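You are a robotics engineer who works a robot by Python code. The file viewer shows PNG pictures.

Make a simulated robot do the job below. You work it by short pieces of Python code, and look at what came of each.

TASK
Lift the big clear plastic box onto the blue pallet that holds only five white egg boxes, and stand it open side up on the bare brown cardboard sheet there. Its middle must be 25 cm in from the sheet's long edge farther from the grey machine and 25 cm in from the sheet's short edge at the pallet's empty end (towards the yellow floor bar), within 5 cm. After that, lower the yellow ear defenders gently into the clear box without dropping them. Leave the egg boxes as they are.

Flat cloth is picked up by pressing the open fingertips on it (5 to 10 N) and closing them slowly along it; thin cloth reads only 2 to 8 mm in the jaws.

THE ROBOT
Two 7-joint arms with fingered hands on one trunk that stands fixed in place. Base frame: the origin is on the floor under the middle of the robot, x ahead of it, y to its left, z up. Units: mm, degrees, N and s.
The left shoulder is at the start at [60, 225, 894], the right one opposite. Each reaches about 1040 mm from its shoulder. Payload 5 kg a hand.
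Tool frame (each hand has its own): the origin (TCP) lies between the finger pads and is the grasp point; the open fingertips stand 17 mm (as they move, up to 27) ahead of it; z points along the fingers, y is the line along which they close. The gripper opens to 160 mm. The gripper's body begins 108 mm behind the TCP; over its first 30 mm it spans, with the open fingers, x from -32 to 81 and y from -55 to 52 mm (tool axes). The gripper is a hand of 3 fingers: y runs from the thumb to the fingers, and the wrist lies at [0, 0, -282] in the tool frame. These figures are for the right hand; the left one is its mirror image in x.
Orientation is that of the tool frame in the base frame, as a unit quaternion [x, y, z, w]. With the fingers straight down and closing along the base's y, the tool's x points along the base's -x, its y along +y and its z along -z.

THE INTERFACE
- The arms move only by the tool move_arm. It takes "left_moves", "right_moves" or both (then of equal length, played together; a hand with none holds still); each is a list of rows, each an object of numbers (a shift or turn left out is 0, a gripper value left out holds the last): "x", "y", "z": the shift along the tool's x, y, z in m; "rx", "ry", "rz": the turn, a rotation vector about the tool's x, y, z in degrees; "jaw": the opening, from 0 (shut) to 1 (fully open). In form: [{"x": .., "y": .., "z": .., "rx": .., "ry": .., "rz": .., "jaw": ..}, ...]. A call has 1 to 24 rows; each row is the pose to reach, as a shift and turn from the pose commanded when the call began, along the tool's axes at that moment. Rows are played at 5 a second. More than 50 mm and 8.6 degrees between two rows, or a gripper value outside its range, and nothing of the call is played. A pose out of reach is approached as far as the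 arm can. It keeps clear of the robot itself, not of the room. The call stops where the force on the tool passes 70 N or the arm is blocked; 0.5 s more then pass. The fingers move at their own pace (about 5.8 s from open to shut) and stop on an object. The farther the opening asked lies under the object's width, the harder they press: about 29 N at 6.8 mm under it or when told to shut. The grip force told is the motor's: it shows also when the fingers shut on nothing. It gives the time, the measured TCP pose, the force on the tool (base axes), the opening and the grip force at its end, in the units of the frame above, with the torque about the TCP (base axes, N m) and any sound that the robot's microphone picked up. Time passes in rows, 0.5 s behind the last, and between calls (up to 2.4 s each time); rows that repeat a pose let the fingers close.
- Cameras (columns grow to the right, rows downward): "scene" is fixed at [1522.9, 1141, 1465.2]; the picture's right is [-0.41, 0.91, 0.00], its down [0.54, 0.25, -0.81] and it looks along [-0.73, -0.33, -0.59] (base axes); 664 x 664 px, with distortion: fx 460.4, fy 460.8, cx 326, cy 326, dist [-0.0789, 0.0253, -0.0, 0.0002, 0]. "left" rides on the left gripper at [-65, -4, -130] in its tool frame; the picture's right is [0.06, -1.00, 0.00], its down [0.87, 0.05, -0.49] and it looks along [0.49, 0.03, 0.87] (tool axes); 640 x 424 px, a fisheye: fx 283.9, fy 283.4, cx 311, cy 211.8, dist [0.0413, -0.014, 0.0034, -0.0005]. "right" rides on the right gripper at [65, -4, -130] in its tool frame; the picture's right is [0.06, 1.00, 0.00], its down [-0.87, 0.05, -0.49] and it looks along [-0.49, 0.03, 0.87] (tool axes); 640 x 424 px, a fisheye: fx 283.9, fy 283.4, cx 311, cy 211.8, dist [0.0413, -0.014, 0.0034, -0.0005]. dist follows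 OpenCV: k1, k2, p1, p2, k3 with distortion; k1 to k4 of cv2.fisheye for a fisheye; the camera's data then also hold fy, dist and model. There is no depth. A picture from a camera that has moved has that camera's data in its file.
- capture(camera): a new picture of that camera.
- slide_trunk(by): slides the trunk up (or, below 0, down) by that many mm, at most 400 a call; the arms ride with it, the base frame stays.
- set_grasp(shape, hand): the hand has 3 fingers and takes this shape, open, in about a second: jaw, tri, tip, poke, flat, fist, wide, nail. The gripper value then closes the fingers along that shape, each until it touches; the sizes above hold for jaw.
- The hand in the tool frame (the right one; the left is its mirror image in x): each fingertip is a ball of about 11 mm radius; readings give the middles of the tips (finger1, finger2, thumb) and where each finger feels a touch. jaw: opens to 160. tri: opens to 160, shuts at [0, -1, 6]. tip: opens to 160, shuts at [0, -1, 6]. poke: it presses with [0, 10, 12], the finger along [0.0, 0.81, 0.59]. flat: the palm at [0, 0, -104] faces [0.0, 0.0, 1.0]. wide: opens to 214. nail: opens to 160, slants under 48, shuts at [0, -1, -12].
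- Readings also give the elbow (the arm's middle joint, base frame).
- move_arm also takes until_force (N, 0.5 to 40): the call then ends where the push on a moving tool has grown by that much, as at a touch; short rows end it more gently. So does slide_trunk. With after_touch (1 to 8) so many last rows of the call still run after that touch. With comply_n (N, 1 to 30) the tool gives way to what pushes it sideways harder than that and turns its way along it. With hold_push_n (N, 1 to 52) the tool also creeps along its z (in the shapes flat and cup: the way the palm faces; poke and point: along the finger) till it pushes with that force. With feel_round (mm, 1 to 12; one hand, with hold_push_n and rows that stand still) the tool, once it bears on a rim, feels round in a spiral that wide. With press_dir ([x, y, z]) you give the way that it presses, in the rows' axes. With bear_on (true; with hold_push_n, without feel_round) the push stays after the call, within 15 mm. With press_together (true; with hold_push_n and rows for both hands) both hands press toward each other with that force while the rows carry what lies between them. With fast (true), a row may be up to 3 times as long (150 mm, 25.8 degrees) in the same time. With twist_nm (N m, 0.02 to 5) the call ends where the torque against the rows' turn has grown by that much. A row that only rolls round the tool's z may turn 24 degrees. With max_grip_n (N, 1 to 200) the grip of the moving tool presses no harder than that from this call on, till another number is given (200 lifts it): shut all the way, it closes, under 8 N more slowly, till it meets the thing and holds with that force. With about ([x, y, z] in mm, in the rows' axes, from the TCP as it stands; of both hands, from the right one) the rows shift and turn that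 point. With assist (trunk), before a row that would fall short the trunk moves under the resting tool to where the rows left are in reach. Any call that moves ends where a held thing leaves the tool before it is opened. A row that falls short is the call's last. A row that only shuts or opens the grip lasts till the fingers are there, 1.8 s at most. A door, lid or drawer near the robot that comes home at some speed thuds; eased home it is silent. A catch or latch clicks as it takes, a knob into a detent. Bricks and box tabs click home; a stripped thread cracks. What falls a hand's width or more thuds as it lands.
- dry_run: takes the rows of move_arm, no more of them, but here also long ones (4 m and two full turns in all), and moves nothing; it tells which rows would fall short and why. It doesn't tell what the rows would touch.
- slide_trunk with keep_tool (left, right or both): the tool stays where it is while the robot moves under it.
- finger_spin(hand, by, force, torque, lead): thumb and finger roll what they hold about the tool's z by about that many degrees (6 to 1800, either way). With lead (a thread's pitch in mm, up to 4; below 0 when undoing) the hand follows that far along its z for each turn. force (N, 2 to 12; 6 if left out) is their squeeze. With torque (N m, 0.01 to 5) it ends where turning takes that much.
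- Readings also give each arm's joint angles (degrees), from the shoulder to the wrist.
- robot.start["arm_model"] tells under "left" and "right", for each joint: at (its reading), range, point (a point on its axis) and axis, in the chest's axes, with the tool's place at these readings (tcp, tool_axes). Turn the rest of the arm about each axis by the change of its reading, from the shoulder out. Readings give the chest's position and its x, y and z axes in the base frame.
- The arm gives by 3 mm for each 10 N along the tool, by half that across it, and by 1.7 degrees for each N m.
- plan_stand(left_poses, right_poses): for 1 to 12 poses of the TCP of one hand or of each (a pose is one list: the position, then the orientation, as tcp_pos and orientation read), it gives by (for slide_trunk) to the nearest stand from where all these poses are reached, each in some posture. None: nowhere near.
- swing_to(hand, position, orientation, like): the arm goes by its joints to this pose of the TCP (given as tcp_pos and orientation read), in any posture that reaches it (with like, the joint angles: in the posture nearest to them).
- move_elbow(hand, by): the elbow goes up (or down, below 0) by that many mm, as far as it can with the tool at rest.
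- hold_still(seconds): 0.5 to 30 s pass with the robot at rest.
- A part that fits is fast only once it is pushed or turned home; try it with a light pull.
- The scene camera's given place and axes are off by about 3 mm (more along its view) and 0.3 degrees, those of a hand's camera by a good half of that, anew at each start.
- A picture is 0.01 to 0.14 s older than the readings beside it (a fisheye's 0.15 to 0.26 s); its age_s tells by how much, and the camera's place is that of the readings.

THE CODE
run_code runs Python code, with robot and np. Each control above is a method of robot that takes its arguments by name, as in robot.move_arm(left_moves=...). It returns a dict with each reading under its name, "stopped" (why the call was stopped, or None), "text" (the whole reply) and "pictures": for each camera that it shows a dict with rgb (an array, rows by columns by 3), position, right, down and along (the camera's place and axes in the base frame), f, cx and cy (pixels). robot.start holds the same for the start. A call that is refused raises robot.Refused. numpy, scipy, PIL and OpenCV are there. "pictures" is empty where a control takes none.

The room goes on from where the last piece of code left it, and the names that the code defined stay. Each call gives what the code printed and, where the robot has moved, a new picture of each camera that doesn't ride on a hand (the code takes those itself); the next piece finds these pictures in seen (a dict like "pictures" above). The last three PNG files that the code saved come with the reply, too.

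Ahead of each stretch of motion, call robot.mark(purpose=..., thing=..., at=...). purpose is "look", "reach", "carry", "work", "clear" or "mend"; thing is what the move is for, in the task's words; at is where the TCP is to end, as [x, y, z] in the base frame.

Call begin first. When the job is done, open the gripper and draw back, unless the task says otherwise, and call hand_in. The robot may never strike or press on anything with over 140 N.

Request:
begin()

```text
The code runs in /workdir/runs/start0.
t: 0.0
left_tcp_pos: [372.1, 429.0, 886.8]
left_orientation: [0.001, 1.0, 0.0, 0.0]
left_force: [-0.1, -0.5, 0.7]
left_ft_torque: [0.02, 0.01, 0.03]
left_gripper_width: 159.6
left_grasp_force: 0.1
left_shape: jaw
left_fingertips: [[-14.5, 91.0, 6.3], [15.2, 90.7, 6.3], [-0.1, -91.6, 4.8]]
left_joint angles: [22.6, -8.4, 4.7, 116.7, -42.4, 78.7, 57.0]
left_elbow: [42.8, 352.7, 1276.1]
right_tcp_pos: [594.3, 68.7, 801.1]
right_orientation: [0.0, 1.0, 0.0, 0.001]
right_force: [0.1, 0.2, -0.3]
right_ft_torque: [-0.06, 0.03, 0.03]
right_gripper_width: 160.0
right_grasp_force: 0.0
right_shape: jaw
right_fingertips: [[15.5, 89.6, 7.0], [-14.6, 90.6, 7.2], [0.3, -91.9, 5.7]]
right_joint angles: [-34.2, 47.1, -2.9, 77.6, -38.6, 79.3, -72.5]
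right_elbow: [327.1, -144.8, 1187.5]
trunk travel left (down, up): [-282.0, 308.0]
chest position: [-0.2, -0.4, 892.3]
chest axes: [[1.0, 0.0, -0.0001], [0.0, 1.0, -0.0001], [0.0001, 0.0001, 1.0]]
at 0 s; pictures: scene
```

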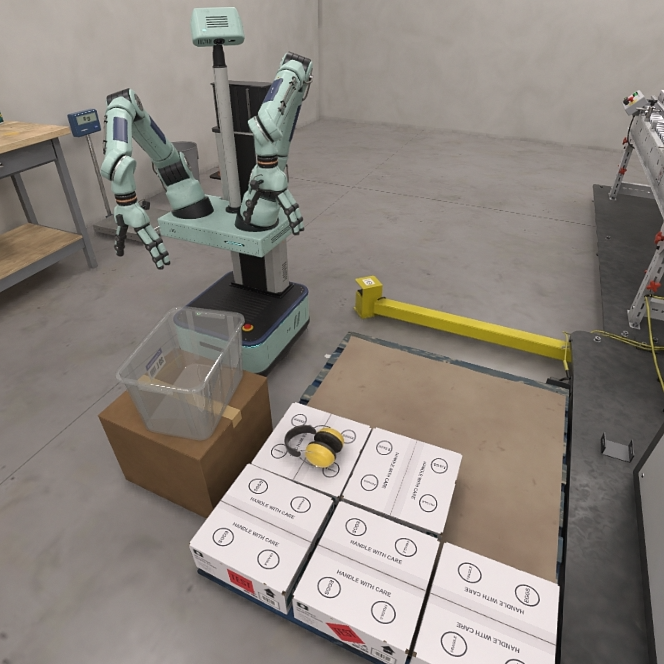

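```python
import cv2, numpy as np
from PIL import Image
print(robot.start.keys())
print(robot.start['arm_model'])
p = robot.start['pictures']['scene']
print({k:v for k,v in p.items() if k!='rgb'})
S0=p
Image.fromarray(p['rgb']).resize((1992,1992),Image.LANCZOS).save('scene_big.png')
L0=robot.capture(camera='left')['pictures']['left']
R0=robot.capture(camera='right')['pictures']['right']
for n,q in (('l',L0),('r',R0)):
    print({k:v for k,v in q.items() if k!='rgb'})
    Image.fromarray(q['rgb']).resize((1280,848),Image.LANCZOS).save(n+'.png')
```

```text
dict_keys(['stopped', 'text', 't', 'left_tcp_pos', 'left_orientation', 'left_force', 'left_ft_torque', 'left_gripper_width', 'left_grasp_force', 'left_shape', 'left_fingertips', 'left_joint angles', 'left_elbow', 'right_tcp_pos', 'right_orientation', 'right_force', 'right_ft_torque', 'right_gripper_width', 'right_grasp_force', 'right_shape', 'right_fingertips', 'right_joint angles', 'right_elbow', 'trunk travel left (down, up)', 'chest position', 'chest axes', 'pictures', 'arm_model'])
{'left': {'at': [22.61, -8.38, 4.67, 116.72, -42.35, 78.66, 56.99], 'range': [[-129.0, 129.0], [-84.0, 118.0], [-147.0, 147.0], [2.0, 147.0], [-164.0, 164.0], [-164.0, 164.0], [-172.0, 172.0]], 'point': [[59.9, 166.2, -160.3], [59.9, 224.7, 0.1], [43.7, 259.2, 114.4], [42.5, 352.8, 382.4], [156.2, 387.9, 371.0], [372.8, 429.0, 275.4], [372.8, 429.0, 205.4]], 'axis': [[-0.0001, 0.3428, 0.9394], [-0.3845, 0.8672, -0.3165], [0.1347, -0.2865, -0.9486], [-0.3088, 0.8975, -0.3149], [-0.9016, -0.1708, 0.3976], [-0.4718, 0.7261, 0.5002], [-0.0001, 0.0, 1.0]], 'slides': [False, False, False, False, False, False, False], 'tcp': [372.9, 429.0, -6.3], 'tool_axes': [[-1.0, 0.0001, -0.0001], [0.0001, 1.0, 0.0], [0.0001, 0.0, -1.0]]}, 'right': {'at': [-34.24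, 47.09, -2.86, 77.61, -38.63, 79.26, -72.51], 'range': [[-129.0, 129.0], [-84.0, 118.0], [-147.0, 147.0], [2.0, 147.0], [-164.0, 164.0], [-164.0, 164.0], [-172.0, 172.0]], 'point': [[59.9, -166.4, -160.4], [59.9, -224.9, 0.1], [132.9, -206.4, 94.2], [326.1, -141.0, 291.5], [424.1, -73.1, 282.0], [593.8, 69.0, 188.4], [593.8, 69.0, 118.4]], 'axis': [[0.0001, 0.343, -0.9393], [-0.5627, 0.7765, 0.2835], [0.6055, 0.1536, 0.7809], [-0.5339, 0.806, 0.2554], [0.7064, 0.5912, -0.3893], [-0.2591, 0.8261, -0.5004], [0.0008, 0.0, -1.0]], 'slides': [False, False, False, False, False, False, False], 'tcp': [594.0, 69.0, -93.3], 'tool_axes': [[-1.0, 0.0008, -0.0008], [0.0008, 1.0, 0.0], [0.0008, 0.0, -1.0]]}}
{'position': array([1522.9, 1141. , 1465.2]), 'right': array([-0.4147,  0.91  ,  0.    ]), 'down': array([ 0.5386,  0.2455, -0.806 ]), 'along': array([-0.7334, -0.3342, -0.5919]), 'f': 460.4, 'cx': 326.0, 'cy': 326.0, 'fy': 460.8, 'dist': array([-0.0789,  0.0253, -0.    ,  0.0002,  0.    ]), 'model': 'radial', 'age_s': 0.075}
{'position': array([ 438.7,  424.7, 1017. ]), 'right': array([-6.260e-02, -9.981e-01, -4.000e-04]), 'down': array([-0.8688,  0.0544,  0.492 ]), 'along': array([-0.4911,  0.0312, -0.8705]), 'f': 283.9, 'cx': 311.0, 'cy': 211.8, 'fy': 283.4, 'dist': array([ 0.0413, -0.014 ,  0.0034, -0.0005]), 'model': 'fisheye', 'age_s': 0.185}
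{'position': array([528.8,  66. , 931.1]), 'right': array([-6.110e-02,  9.981e-01, -6.000e-04]), 'down': array([0.8694, 0.0534, 0.4913]), 'along': array([ 0.4904,  0.0295, -0.871 ]), 'f': 283.9, 'cx': 311.0, 'cy': 211.8, 'fy': 283.4, 'dist': array([ 0.0413, -0.014 ,  0.0034, -0.0005]), 'model': 'fisheye', 'age_s': 0.202}
at 0 s; pictures: scene_big.png, l.png, r.png
```

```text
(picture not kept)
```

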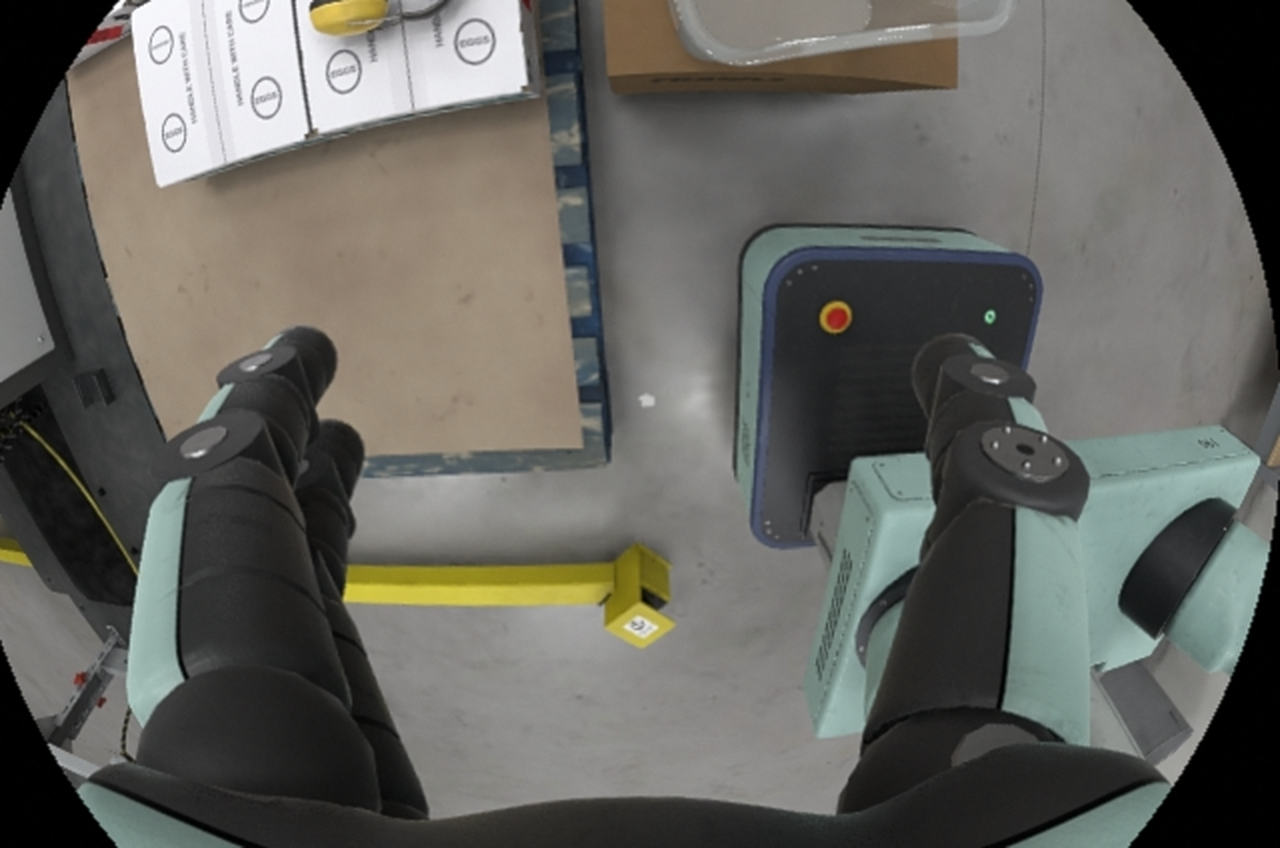

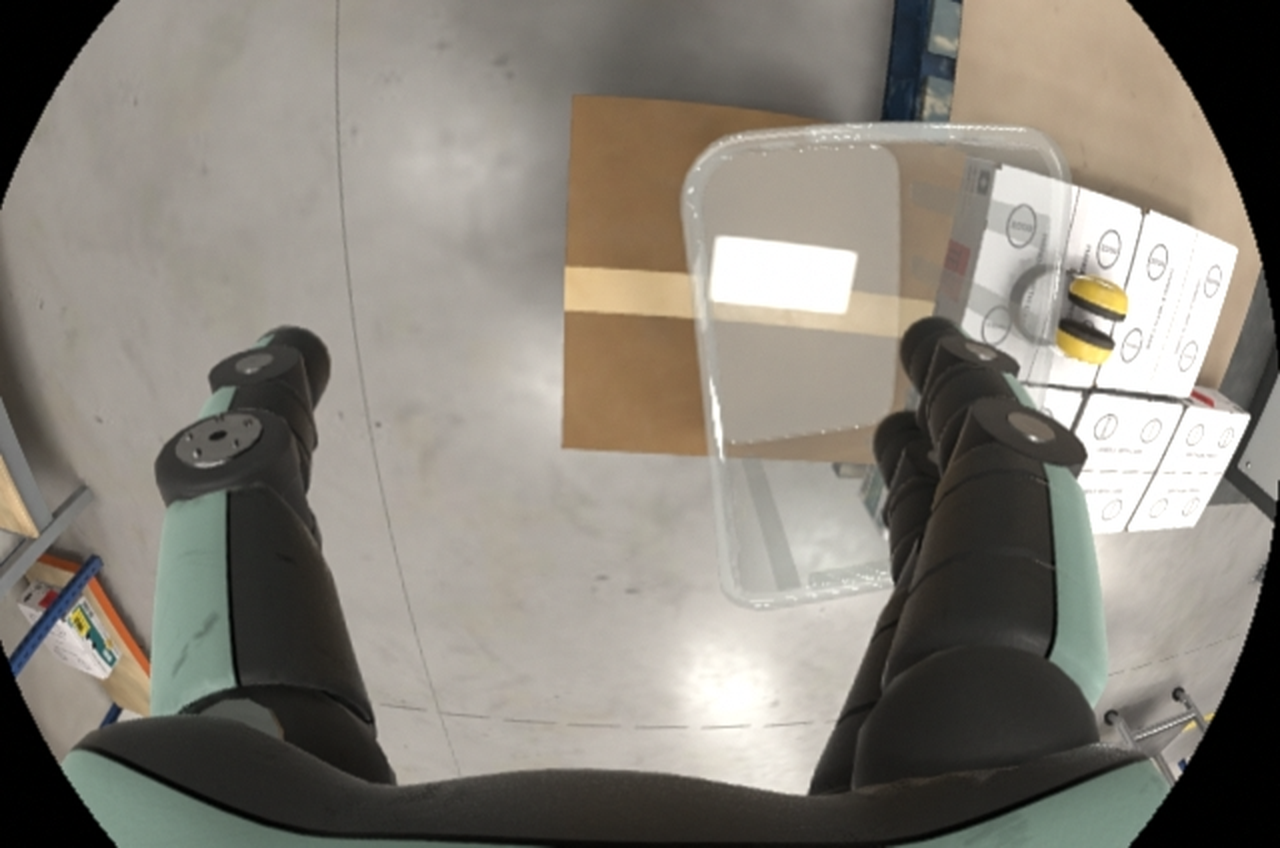

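```python
from scipy.spatial.transform import Rotation as Rot
from PIL import ImageDraw
def K(c): return np.array([[c['f'],0,c['cx']],[0,c.get('fy',c['f']),c['cy']],[0,0,1.]])
def RM(c): return np.array([c['right'],c['down'],c['along']])
def ray(c,uv):
    pt=np.array(uv,float).reshape(1,1,2)
    if c['model']=='fisheye': n=cv2.fisheye.undistortPoints(pt,K(c),np.array(c['dist'],float))
    else: n=cv2.undistortPoints(pt,K(c),np.array(c['dist'],float))
    d=RM(c).T@np.array([n[0,0,0],n[0,0,1],1]); return np.array(c['position'],float),d/np.linalg.norm(d)
def proj(c,P):
    P=np.atleast_2d(np.array(P,float)); X=(P-c['position'])@RM(c).T
    k=c['dist']
    if c['model']=='fisheye':
        r=np.hypot(X[:,0],X[:,1]); th=np.arctan2(r,X[:,2]); td=th*(1+k[0]*th**2+k[1]*th**4+k[2]*th**6+k[3]*th**8)
        s=td/np.maximum(r,1e-9); x=X[:,0]*s;y=X[:,1]*s
    else:
        x=X[:,0]/X[:,2];y=X[:,1]/X[:,2];r2=x*x+y*y;s=1+k[0]*r2+k[1]*r2**2+k[4]*r2**3
        x,y=x*s+2*k[2]*x*y+k[3]*(r2+2*x*x),y*s+k[2]*(r2+2*y*y)+2*k[3]*x*y
    return np.stack([c['f']*x+c['cx'],c['fy']*y+c['cy']],1)
def onz(c,uv,z):
    o,d=ray(c,uv); return o+d*(z-o[2])/d[2]
def tri(*obs):
    A=np.zeros((3,3));b=np.zeros(3);rs=[ray(c,uv) for c,uv in obs]
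    for o,d in rs:
        M=np.eye(3)-np.outer(d,d);A+=M;b+=M@o
    P=np.linalg.solve(A,b)
    return P.round(1),[round(float(np.linalg.norm(np.cross(P-o,d))),1) for o,d in rs]
def crop(c,x0,y0,x1,y1,s,name,pts=None,lines=None,step=10):
    im=Image.fromarray(c['rgb'][y0:y1,x0:x1]).resize(((x1-x0)*s,(y1-y0)*s),Image.BICUBIC)
    d=ImageDraw.Draw(im)
    for x in range((x0//step+1)*step,x1,step):
        X=(x-x0+.5)*s; d.line([X,0,X,8],fill='red'); d.text((X-8,10),str(x),fill='red')
    for y in range((y0//step+1)*step,y1,step):
        Y=(y-y0+.5)*s; d.line([0,Y,8,Y],fill='red'); d.text((10,Y-5),str(y),fill='red')
    if pts is not None:
        for u,v in proj(c,pts):
            X=(u-x0+.5)*s;Y=(v-y0+.5)*s; d.ellipse([X-2,Y-2,X+2,Y+2],outline='red')
    if lines is not None:
        for l in lines:
            q=proj(c,l); d.line([((u-x0+.5)*s,(v-y0+.5)*s) for u,v in q],fill='lime')
    im.save(name)
def ortho(c,z,xr,yr,res,name,grid=50):
    xs=np.arange(xr[1],xr[0],-res);ys=np.arange(yr[1],yr[0],-res)
    Y,X=np.meshgrid(ys,xs);P=np.stack([X.ravel(),Y.ravel(),np.full(X.size,z)],1)
    uv=proj(c,P).astype(np.float32)
    im=cv2.remap(c['rgb'],uv[:,0].reshape(X.shape),uv[:,1].reshape(X.shape),cv2.INTER_CUBIC)
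    im=Image.fromarray(im);d=ImageDraw.Draw(im)
    for x in range(int(np.ceil(xr[0]/grid))*grid,xr[1],grid):
        for y in range(int(np.ceil(yr[0]/grid))*grid,yr[1],grid):
            u=(yr[1]-y)/res;v=(xr[1]-x)/res
            d.line([u-3,v,u+3,v],fill='red');d.line([u,v-3,u,v+3],fill='red')
        d.text((2,(xr[1]-x)/res-5),str(x),fill='blue')
    for y in range(int(np.ceil(yr[0]/grid))*grid,yr[1],grid): d.text(((yr[1]-y)/res-8,2),str(y),fill='blue')
    if name: im.save(name)
    return im
np.set_printoptions(suppress=True,precision=3)
crop(S0,90,280,290,480,7,'a.png')
crop(R0,270,30,630,320,4,'b.png')
crop(L0,20,0,540,260,3,'c.png',step=20)
```

```text
at 0 s; pictures: a.png, b.png, c.png
```

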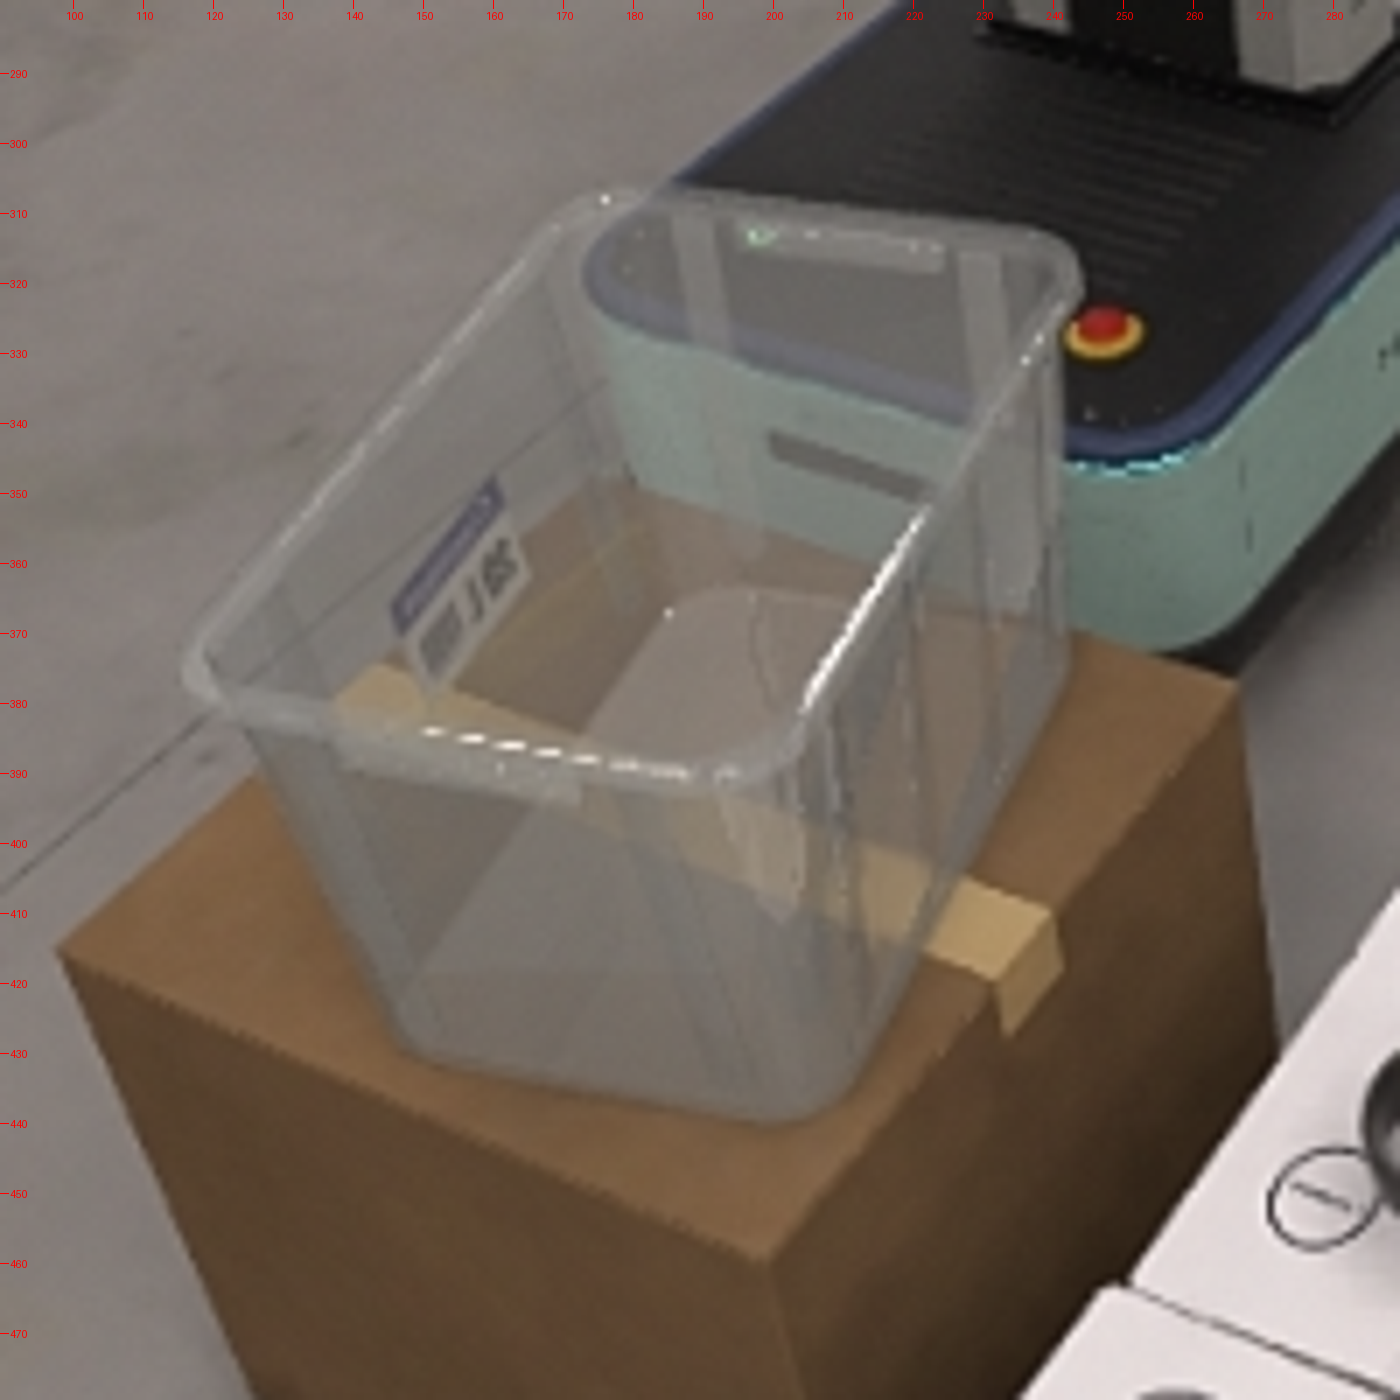

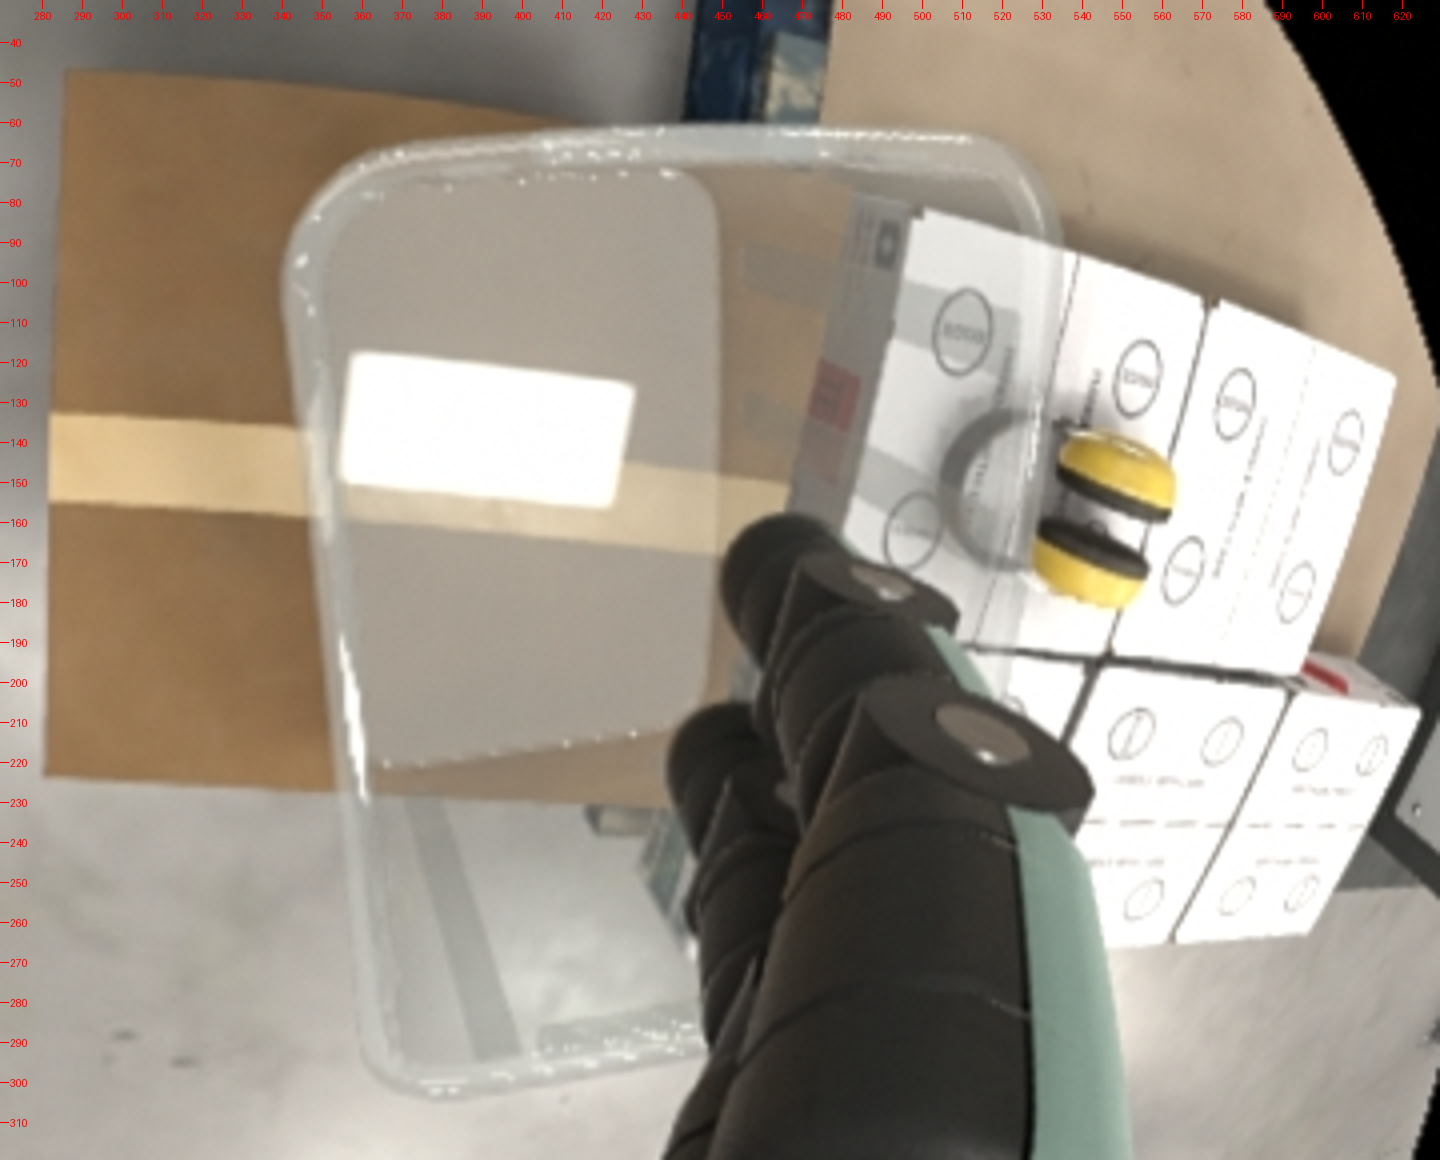

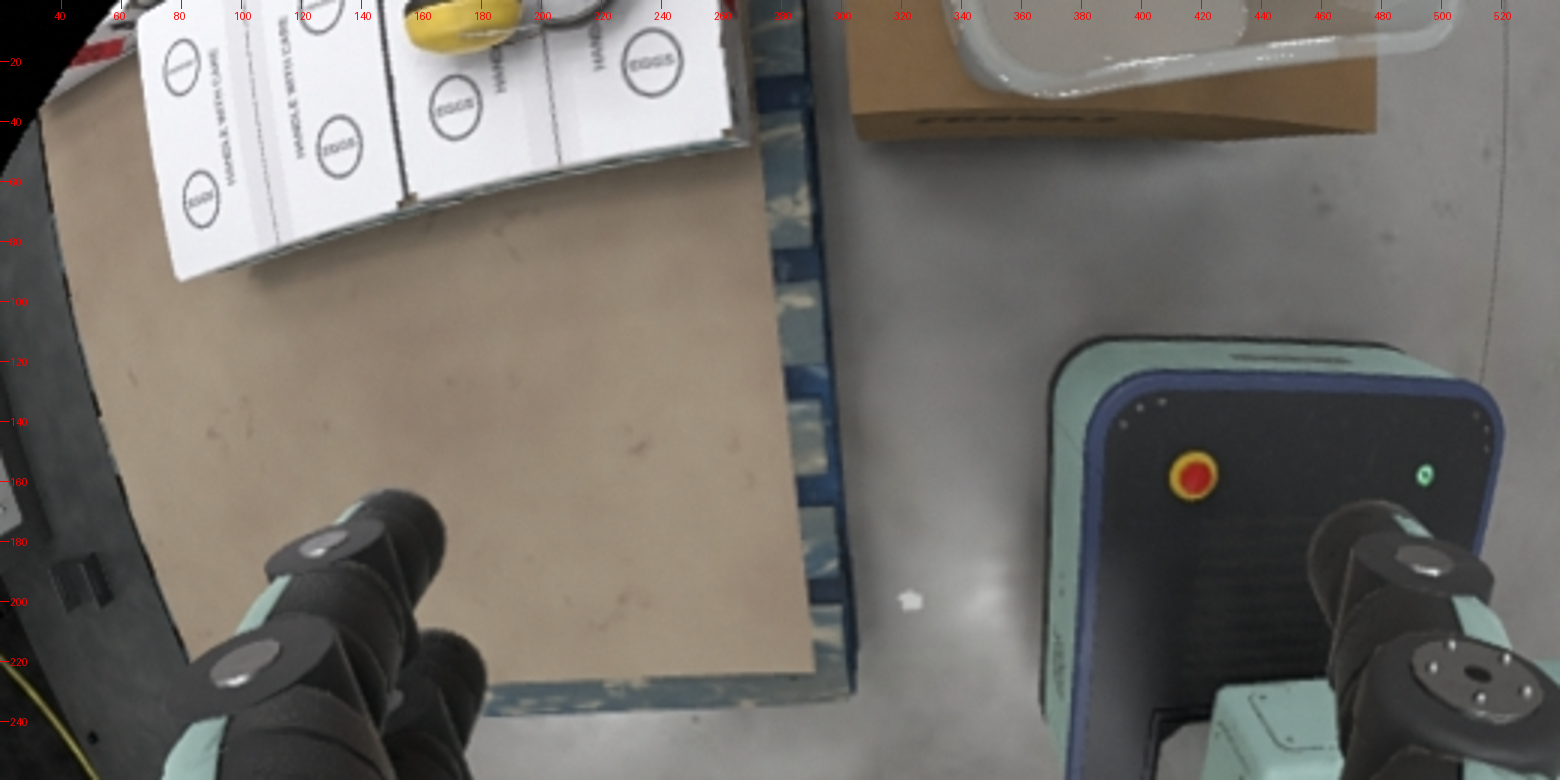

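```python
print('carton near-right',tri((S0,(178,347.5)),(R0,(285.7,46.7)),(L0,(478,43))))
print('carton far-right',tri((S0,(97.4,414.8)),(R0,(280.5,223.3))))
print('carton near-left',tri((S0,(266.5,377)),(L0,(303.5,37.5))))
print('sheet corner',tri((S0,(351.3,335.7)),(L0,(290.7,223.3))))
print('egg corner',tri((S0,(462.5,454.5)),(L0,(79,93)),(R0,(618.5,123.5))))
print('estop',tri((S0,(247,326)),(L0,(417.7,158.3))))
crop(S0,270,320,600,520,5,'a.png')
crop(S0,270,400,370,490,14,'b.png')
```

```text
carton near-right (array([496.8,  18.6, 337. ]), [13.6, 5.4, 11.5])
carton far-right (array([897.7,  15.1, 337.9]), [2.8, 2.8])
carton near-left (array([501.4, 439. , 341.6]), [1.6, 1.6])
sheet corner (array([-100.4,  533. ,  138.3]), [0.1, 0.1])
egg corner (array([ 483.9, 1153.5,  260.9]), [1.4, 3.1, 4.2])
estop (array([166.1, 131.1, 251.2]), [3.5, 3.5])
at 0 s; pictures: a.png, b.png
```

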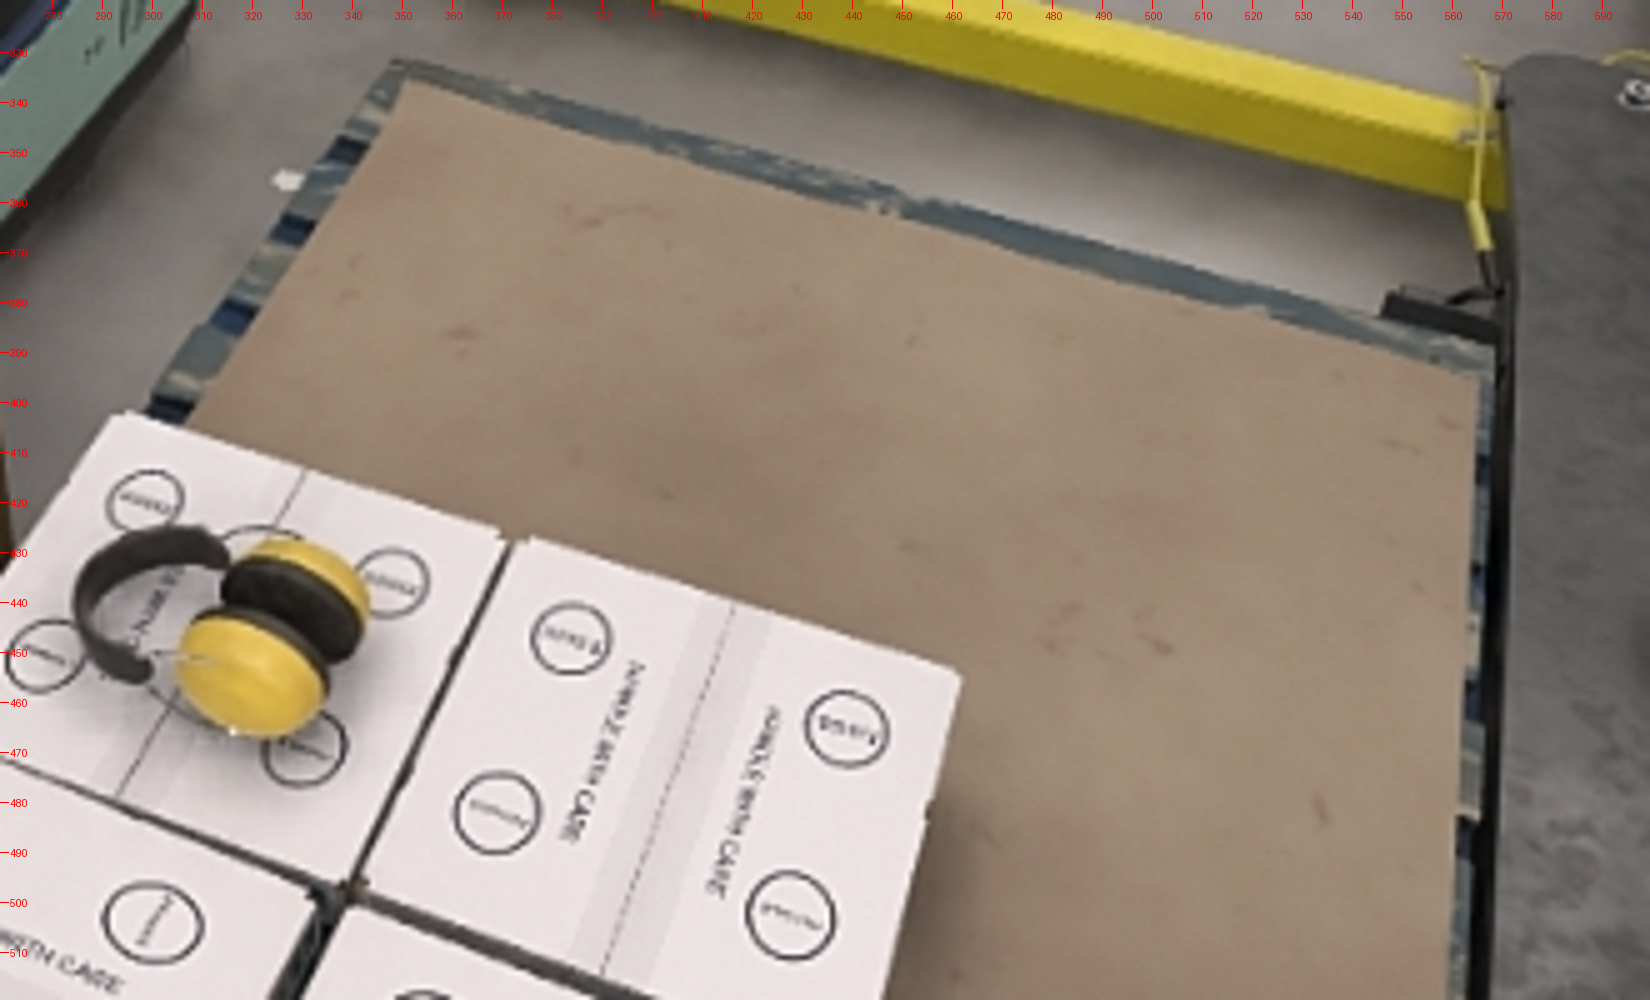

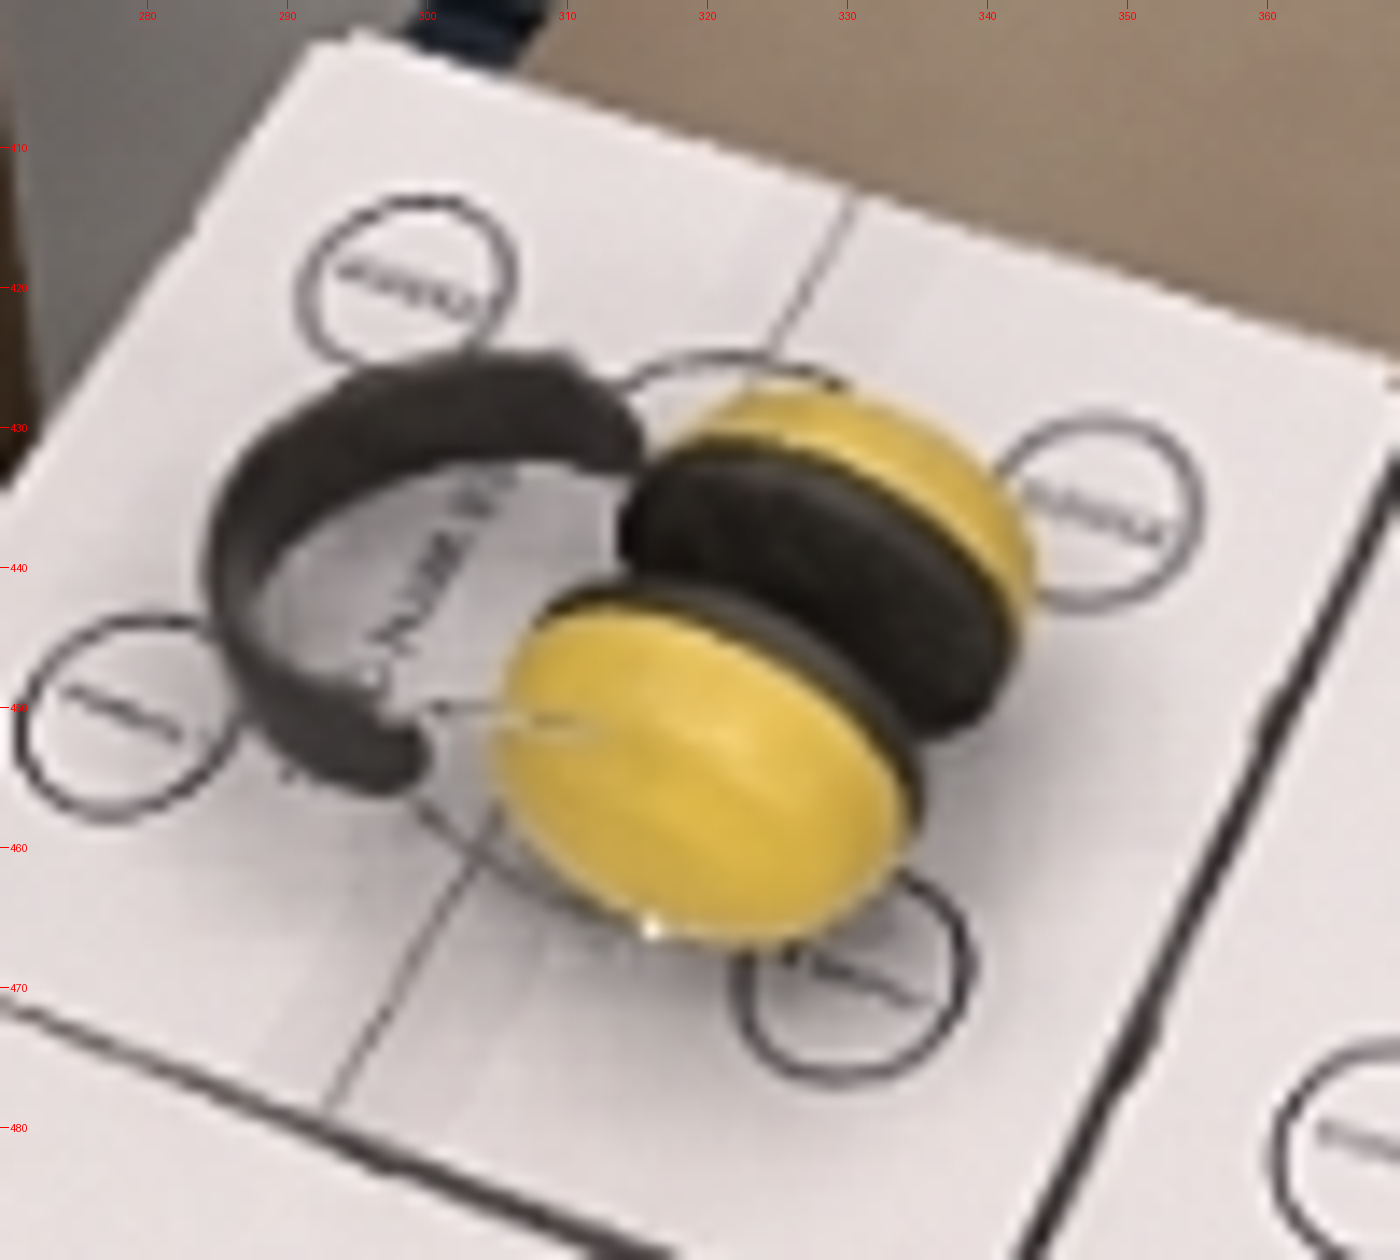

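```python
for uv in [(351.3,335.7),(307,404.5),(565.3,395.5),(559,515)]: print('sheet S',onz(S0,uv,139))
for uv in [(290.7,223.3),(272.5,48),(181,227.5)]: print('sheet L',onz(L0,uv,139))
print(tri((S0,(298.5,419.8)),(L0,(236.8,20)),(R0,(510,112))))
print(tri((S0,(347.3,436)),(L0,(171.3,35.3)),(R0,(553.7,124))))
print(tri((S0,(383.6,446.8)),(L0,(132.5,48.5)),(R0,(578.3,130.3))))
def side(ims,name):
    W=sum(i.width for i in ims);H=max(i.height for i in ims);o=Image.new('RGB',(W,H));x=0
    for i in ims:o.paste(i,(x,0));x+=i.width
    o.save(name)
for z,n in ((600,'a.png'),(620,'b.png')):
    side([ortho(c,z,(450,1000),(20,480),0.8,None) for c in (S0,R0,L0)],n)
```

```text
sheet S [-99.488 533.275 139.   ]
sheet S [388.077 541.24  139.   ]
sheet S [ -89.418 1487.285  139.   ]
sheet S [ 496.425 1488.535  139.   ]
sheet L [-100.137  533.018  139.   ]
sheet L [497.903 533.618 139.   ]
sheet L [-95.57 969.88 139.  ]
(array([570.6, 602.2, 262.3]), [0.6, 4.5, 4.8])
(array([567.4, 784.6, 263.3]), [1.0, 3.0, 3.6])
(array([561.4, 910.6, 265. ]), [1.4, 2.9, 3.7])
at 0 s; pictures: a.png, b.png
```

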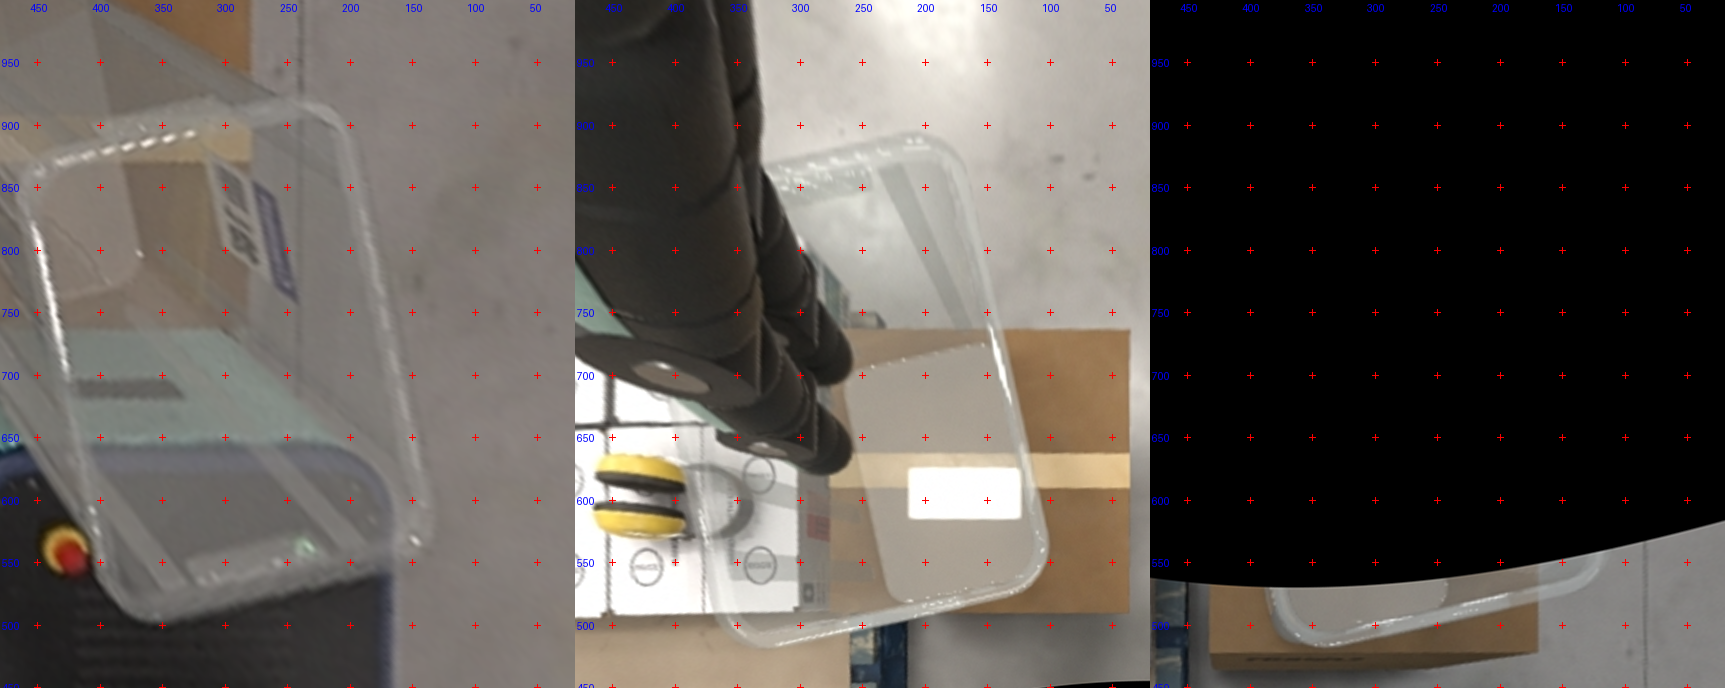

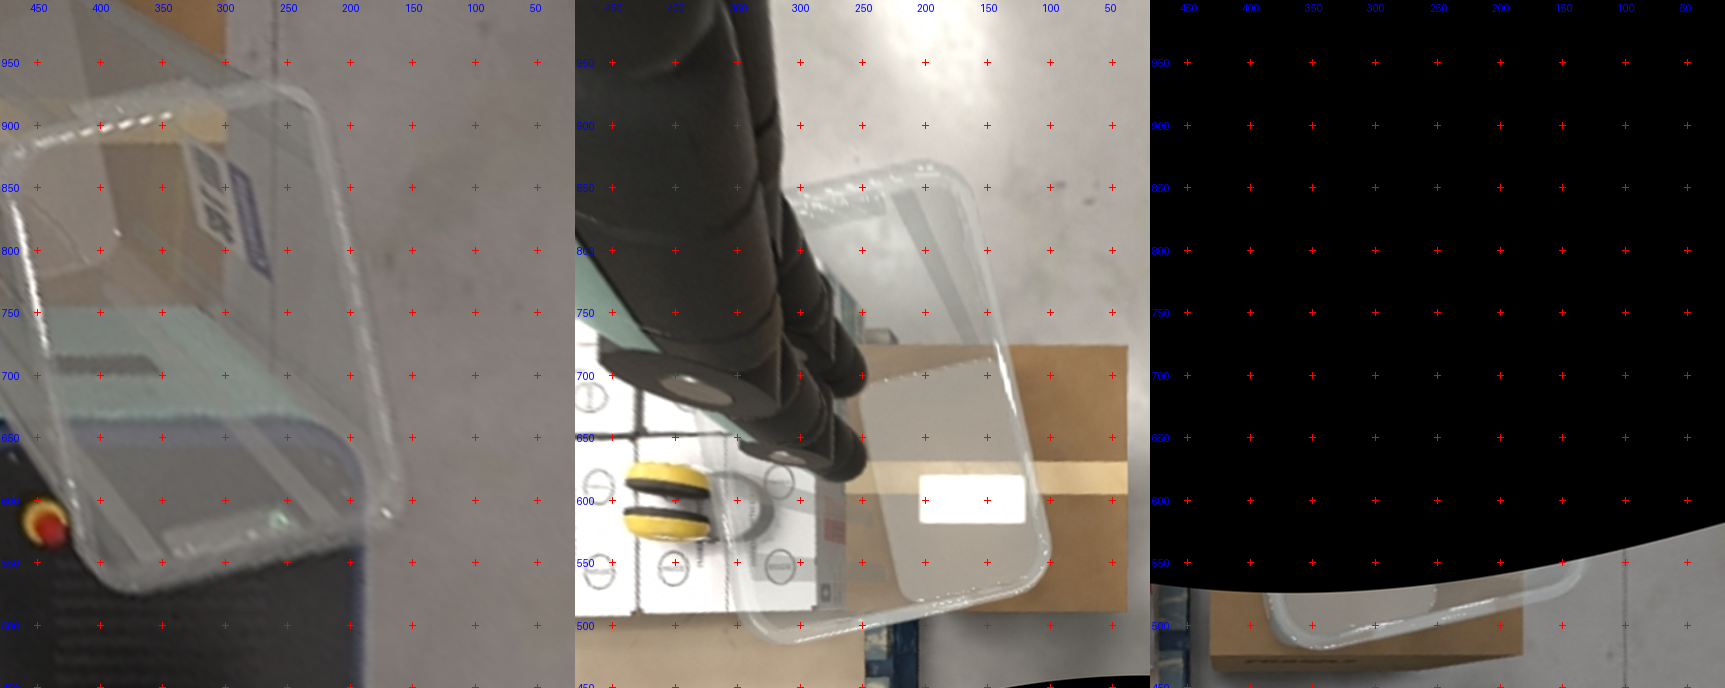

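```python
side([ortho(c,582,(450,950),(70,470),0.65,None) for c in (S0,R0,L0)],'a.png')
side([ortho(c,340,(450,950),(70,470),0.65,None) for c in (S0,R0,L0)],'b.png')
```

```text
at 0 s; pictures: a.png, b.png
```

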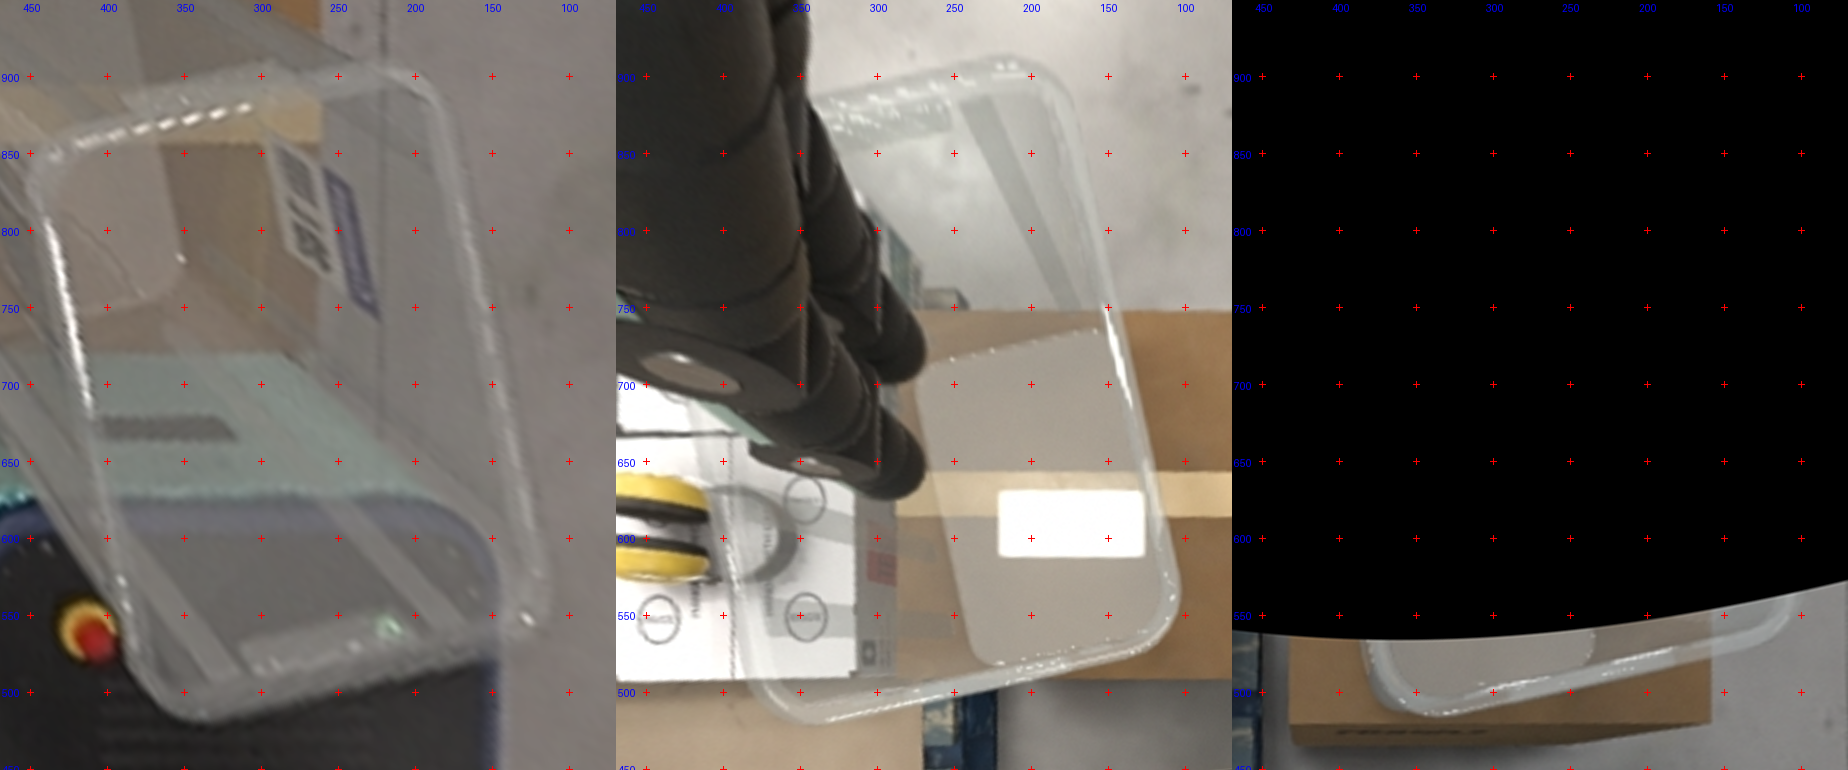

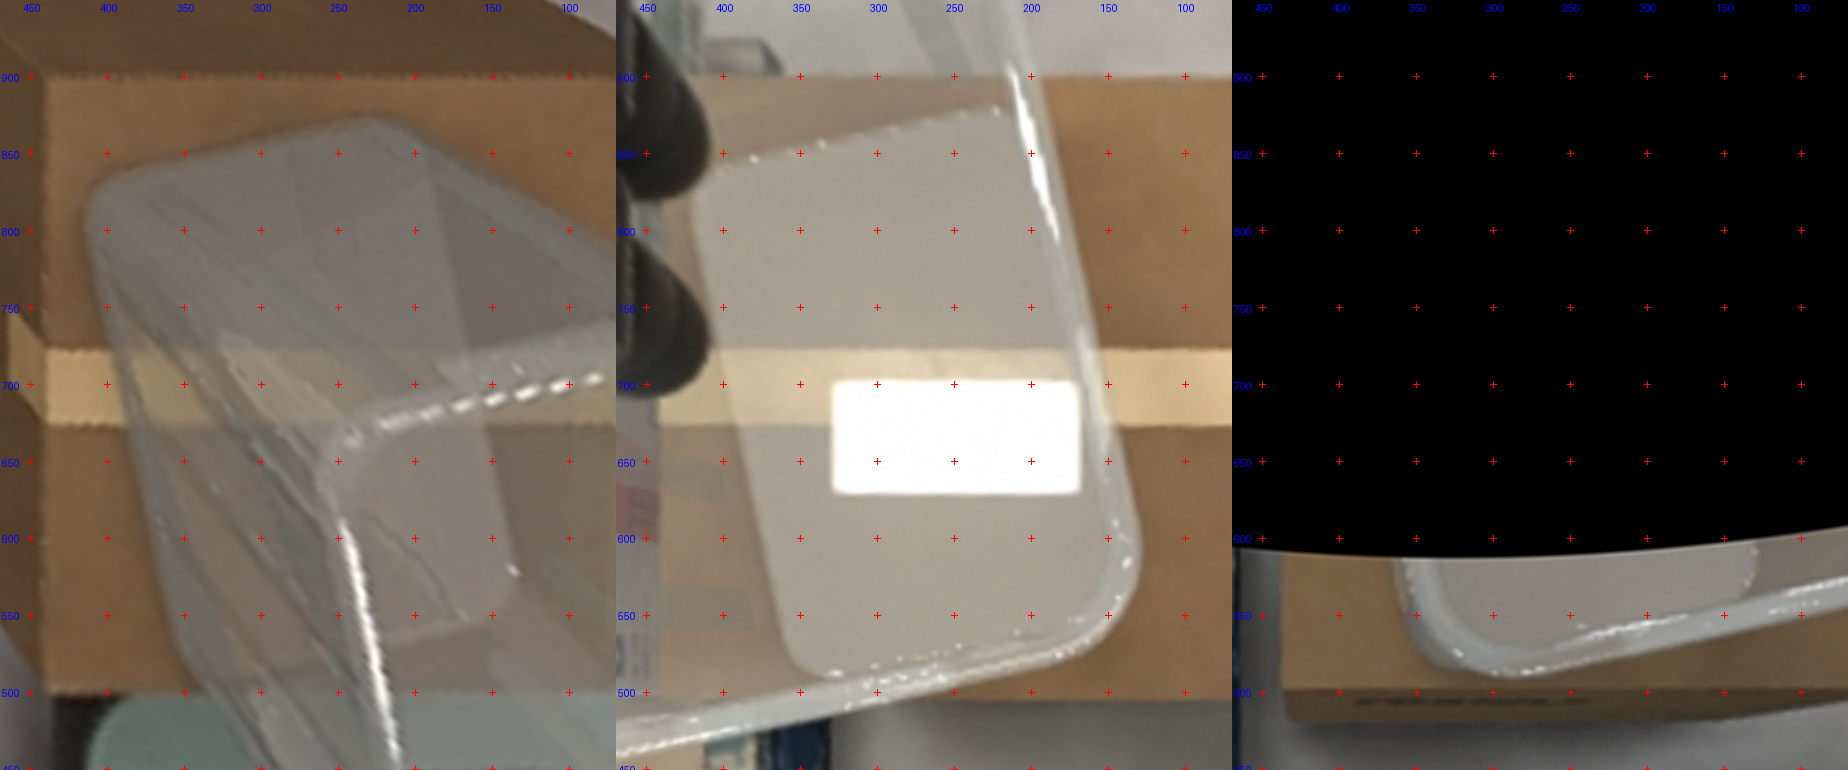

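```python
def rrect(cx,cy,yaw,L,W,r,z):
    pts=[]
    for sx,sy,a0 in ((1,1,0),(-1,1,90),(-1,-1,180),(1,-1,270)):
        for a in np.radians(np.linspace(a0,a0+90,8)):
            pts.append([sx*(L/2-r)+r*np.cos(a),sy*(W/2-r)+r*np.sin(a),0])
    pts.append(pts[0]);pts=np.array(pts)
    out=[]
    for a,b in zip(pts[:-1],pts[1:]):
        n=max(1,int(np.linalg.norm(b-a)/15))
        for t in np.arange(n)/n: out.append(a+(b-a)*t)
    out.append(pts[0])
    return Rot.from_euler('z',yaw,degrees=True).apply(np.array(out))+[cx,cy,z]
ls=[rrect(694,275,12,385,283,45,582),rrect(694,275,12,335,235,30,340)]
crop(S0,100,290,270,450,7,'a.png',lines=ls)
crop(R0,320,40,560,320,5,'b.png',lines=ls)
ct=dict(L0); ct['position']=np.array([-65,-4,-130.]);
Rl=Rot.from_quat(robot.start['left_orientation'])
for k in ('right','down','along'): ct[k]=Rl.inv().apply(L0[k])
ct['position']=Rl.inv().apply(L0['position']-np.array(robot.start['left_tcp_pos']));print(ct['position'])
def onx(c,uv,x):
    o,d=ray(c,uv);return o+d*(x-o[0])/d[0]
for n,uv,x in (('f dist',(127.5,181),-27),('f mid',(101.5,220),-28),('t dist',(492,186.5),-12),('t mid',(512,224),-13),('t base',(500,378),-14)):
    print(n,onx(ct,uv,x))
a=Image.fromarray(S0['rgb'][170:280,95:185]).resize((810,990),Image.BICUBIC)
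b=Image.fromarray(S0['rgb'][135:245,225:315]).resize((810,990),Image.BICUBIC)
side([a,b],'c.png')
```

```text
[ -66.608   -4.167 -130.2  ]
f dist [-27.     85.638 -20.882]
f mid [-28.     71.467 -59.774]
t dist [-12.    -90.096 -17.594]
t mid [-13.    -77.519 -52.825]
t base [ -14.    -39.08 -109.14]
at 0 s; pictures: a.png, b.png, c.png
```

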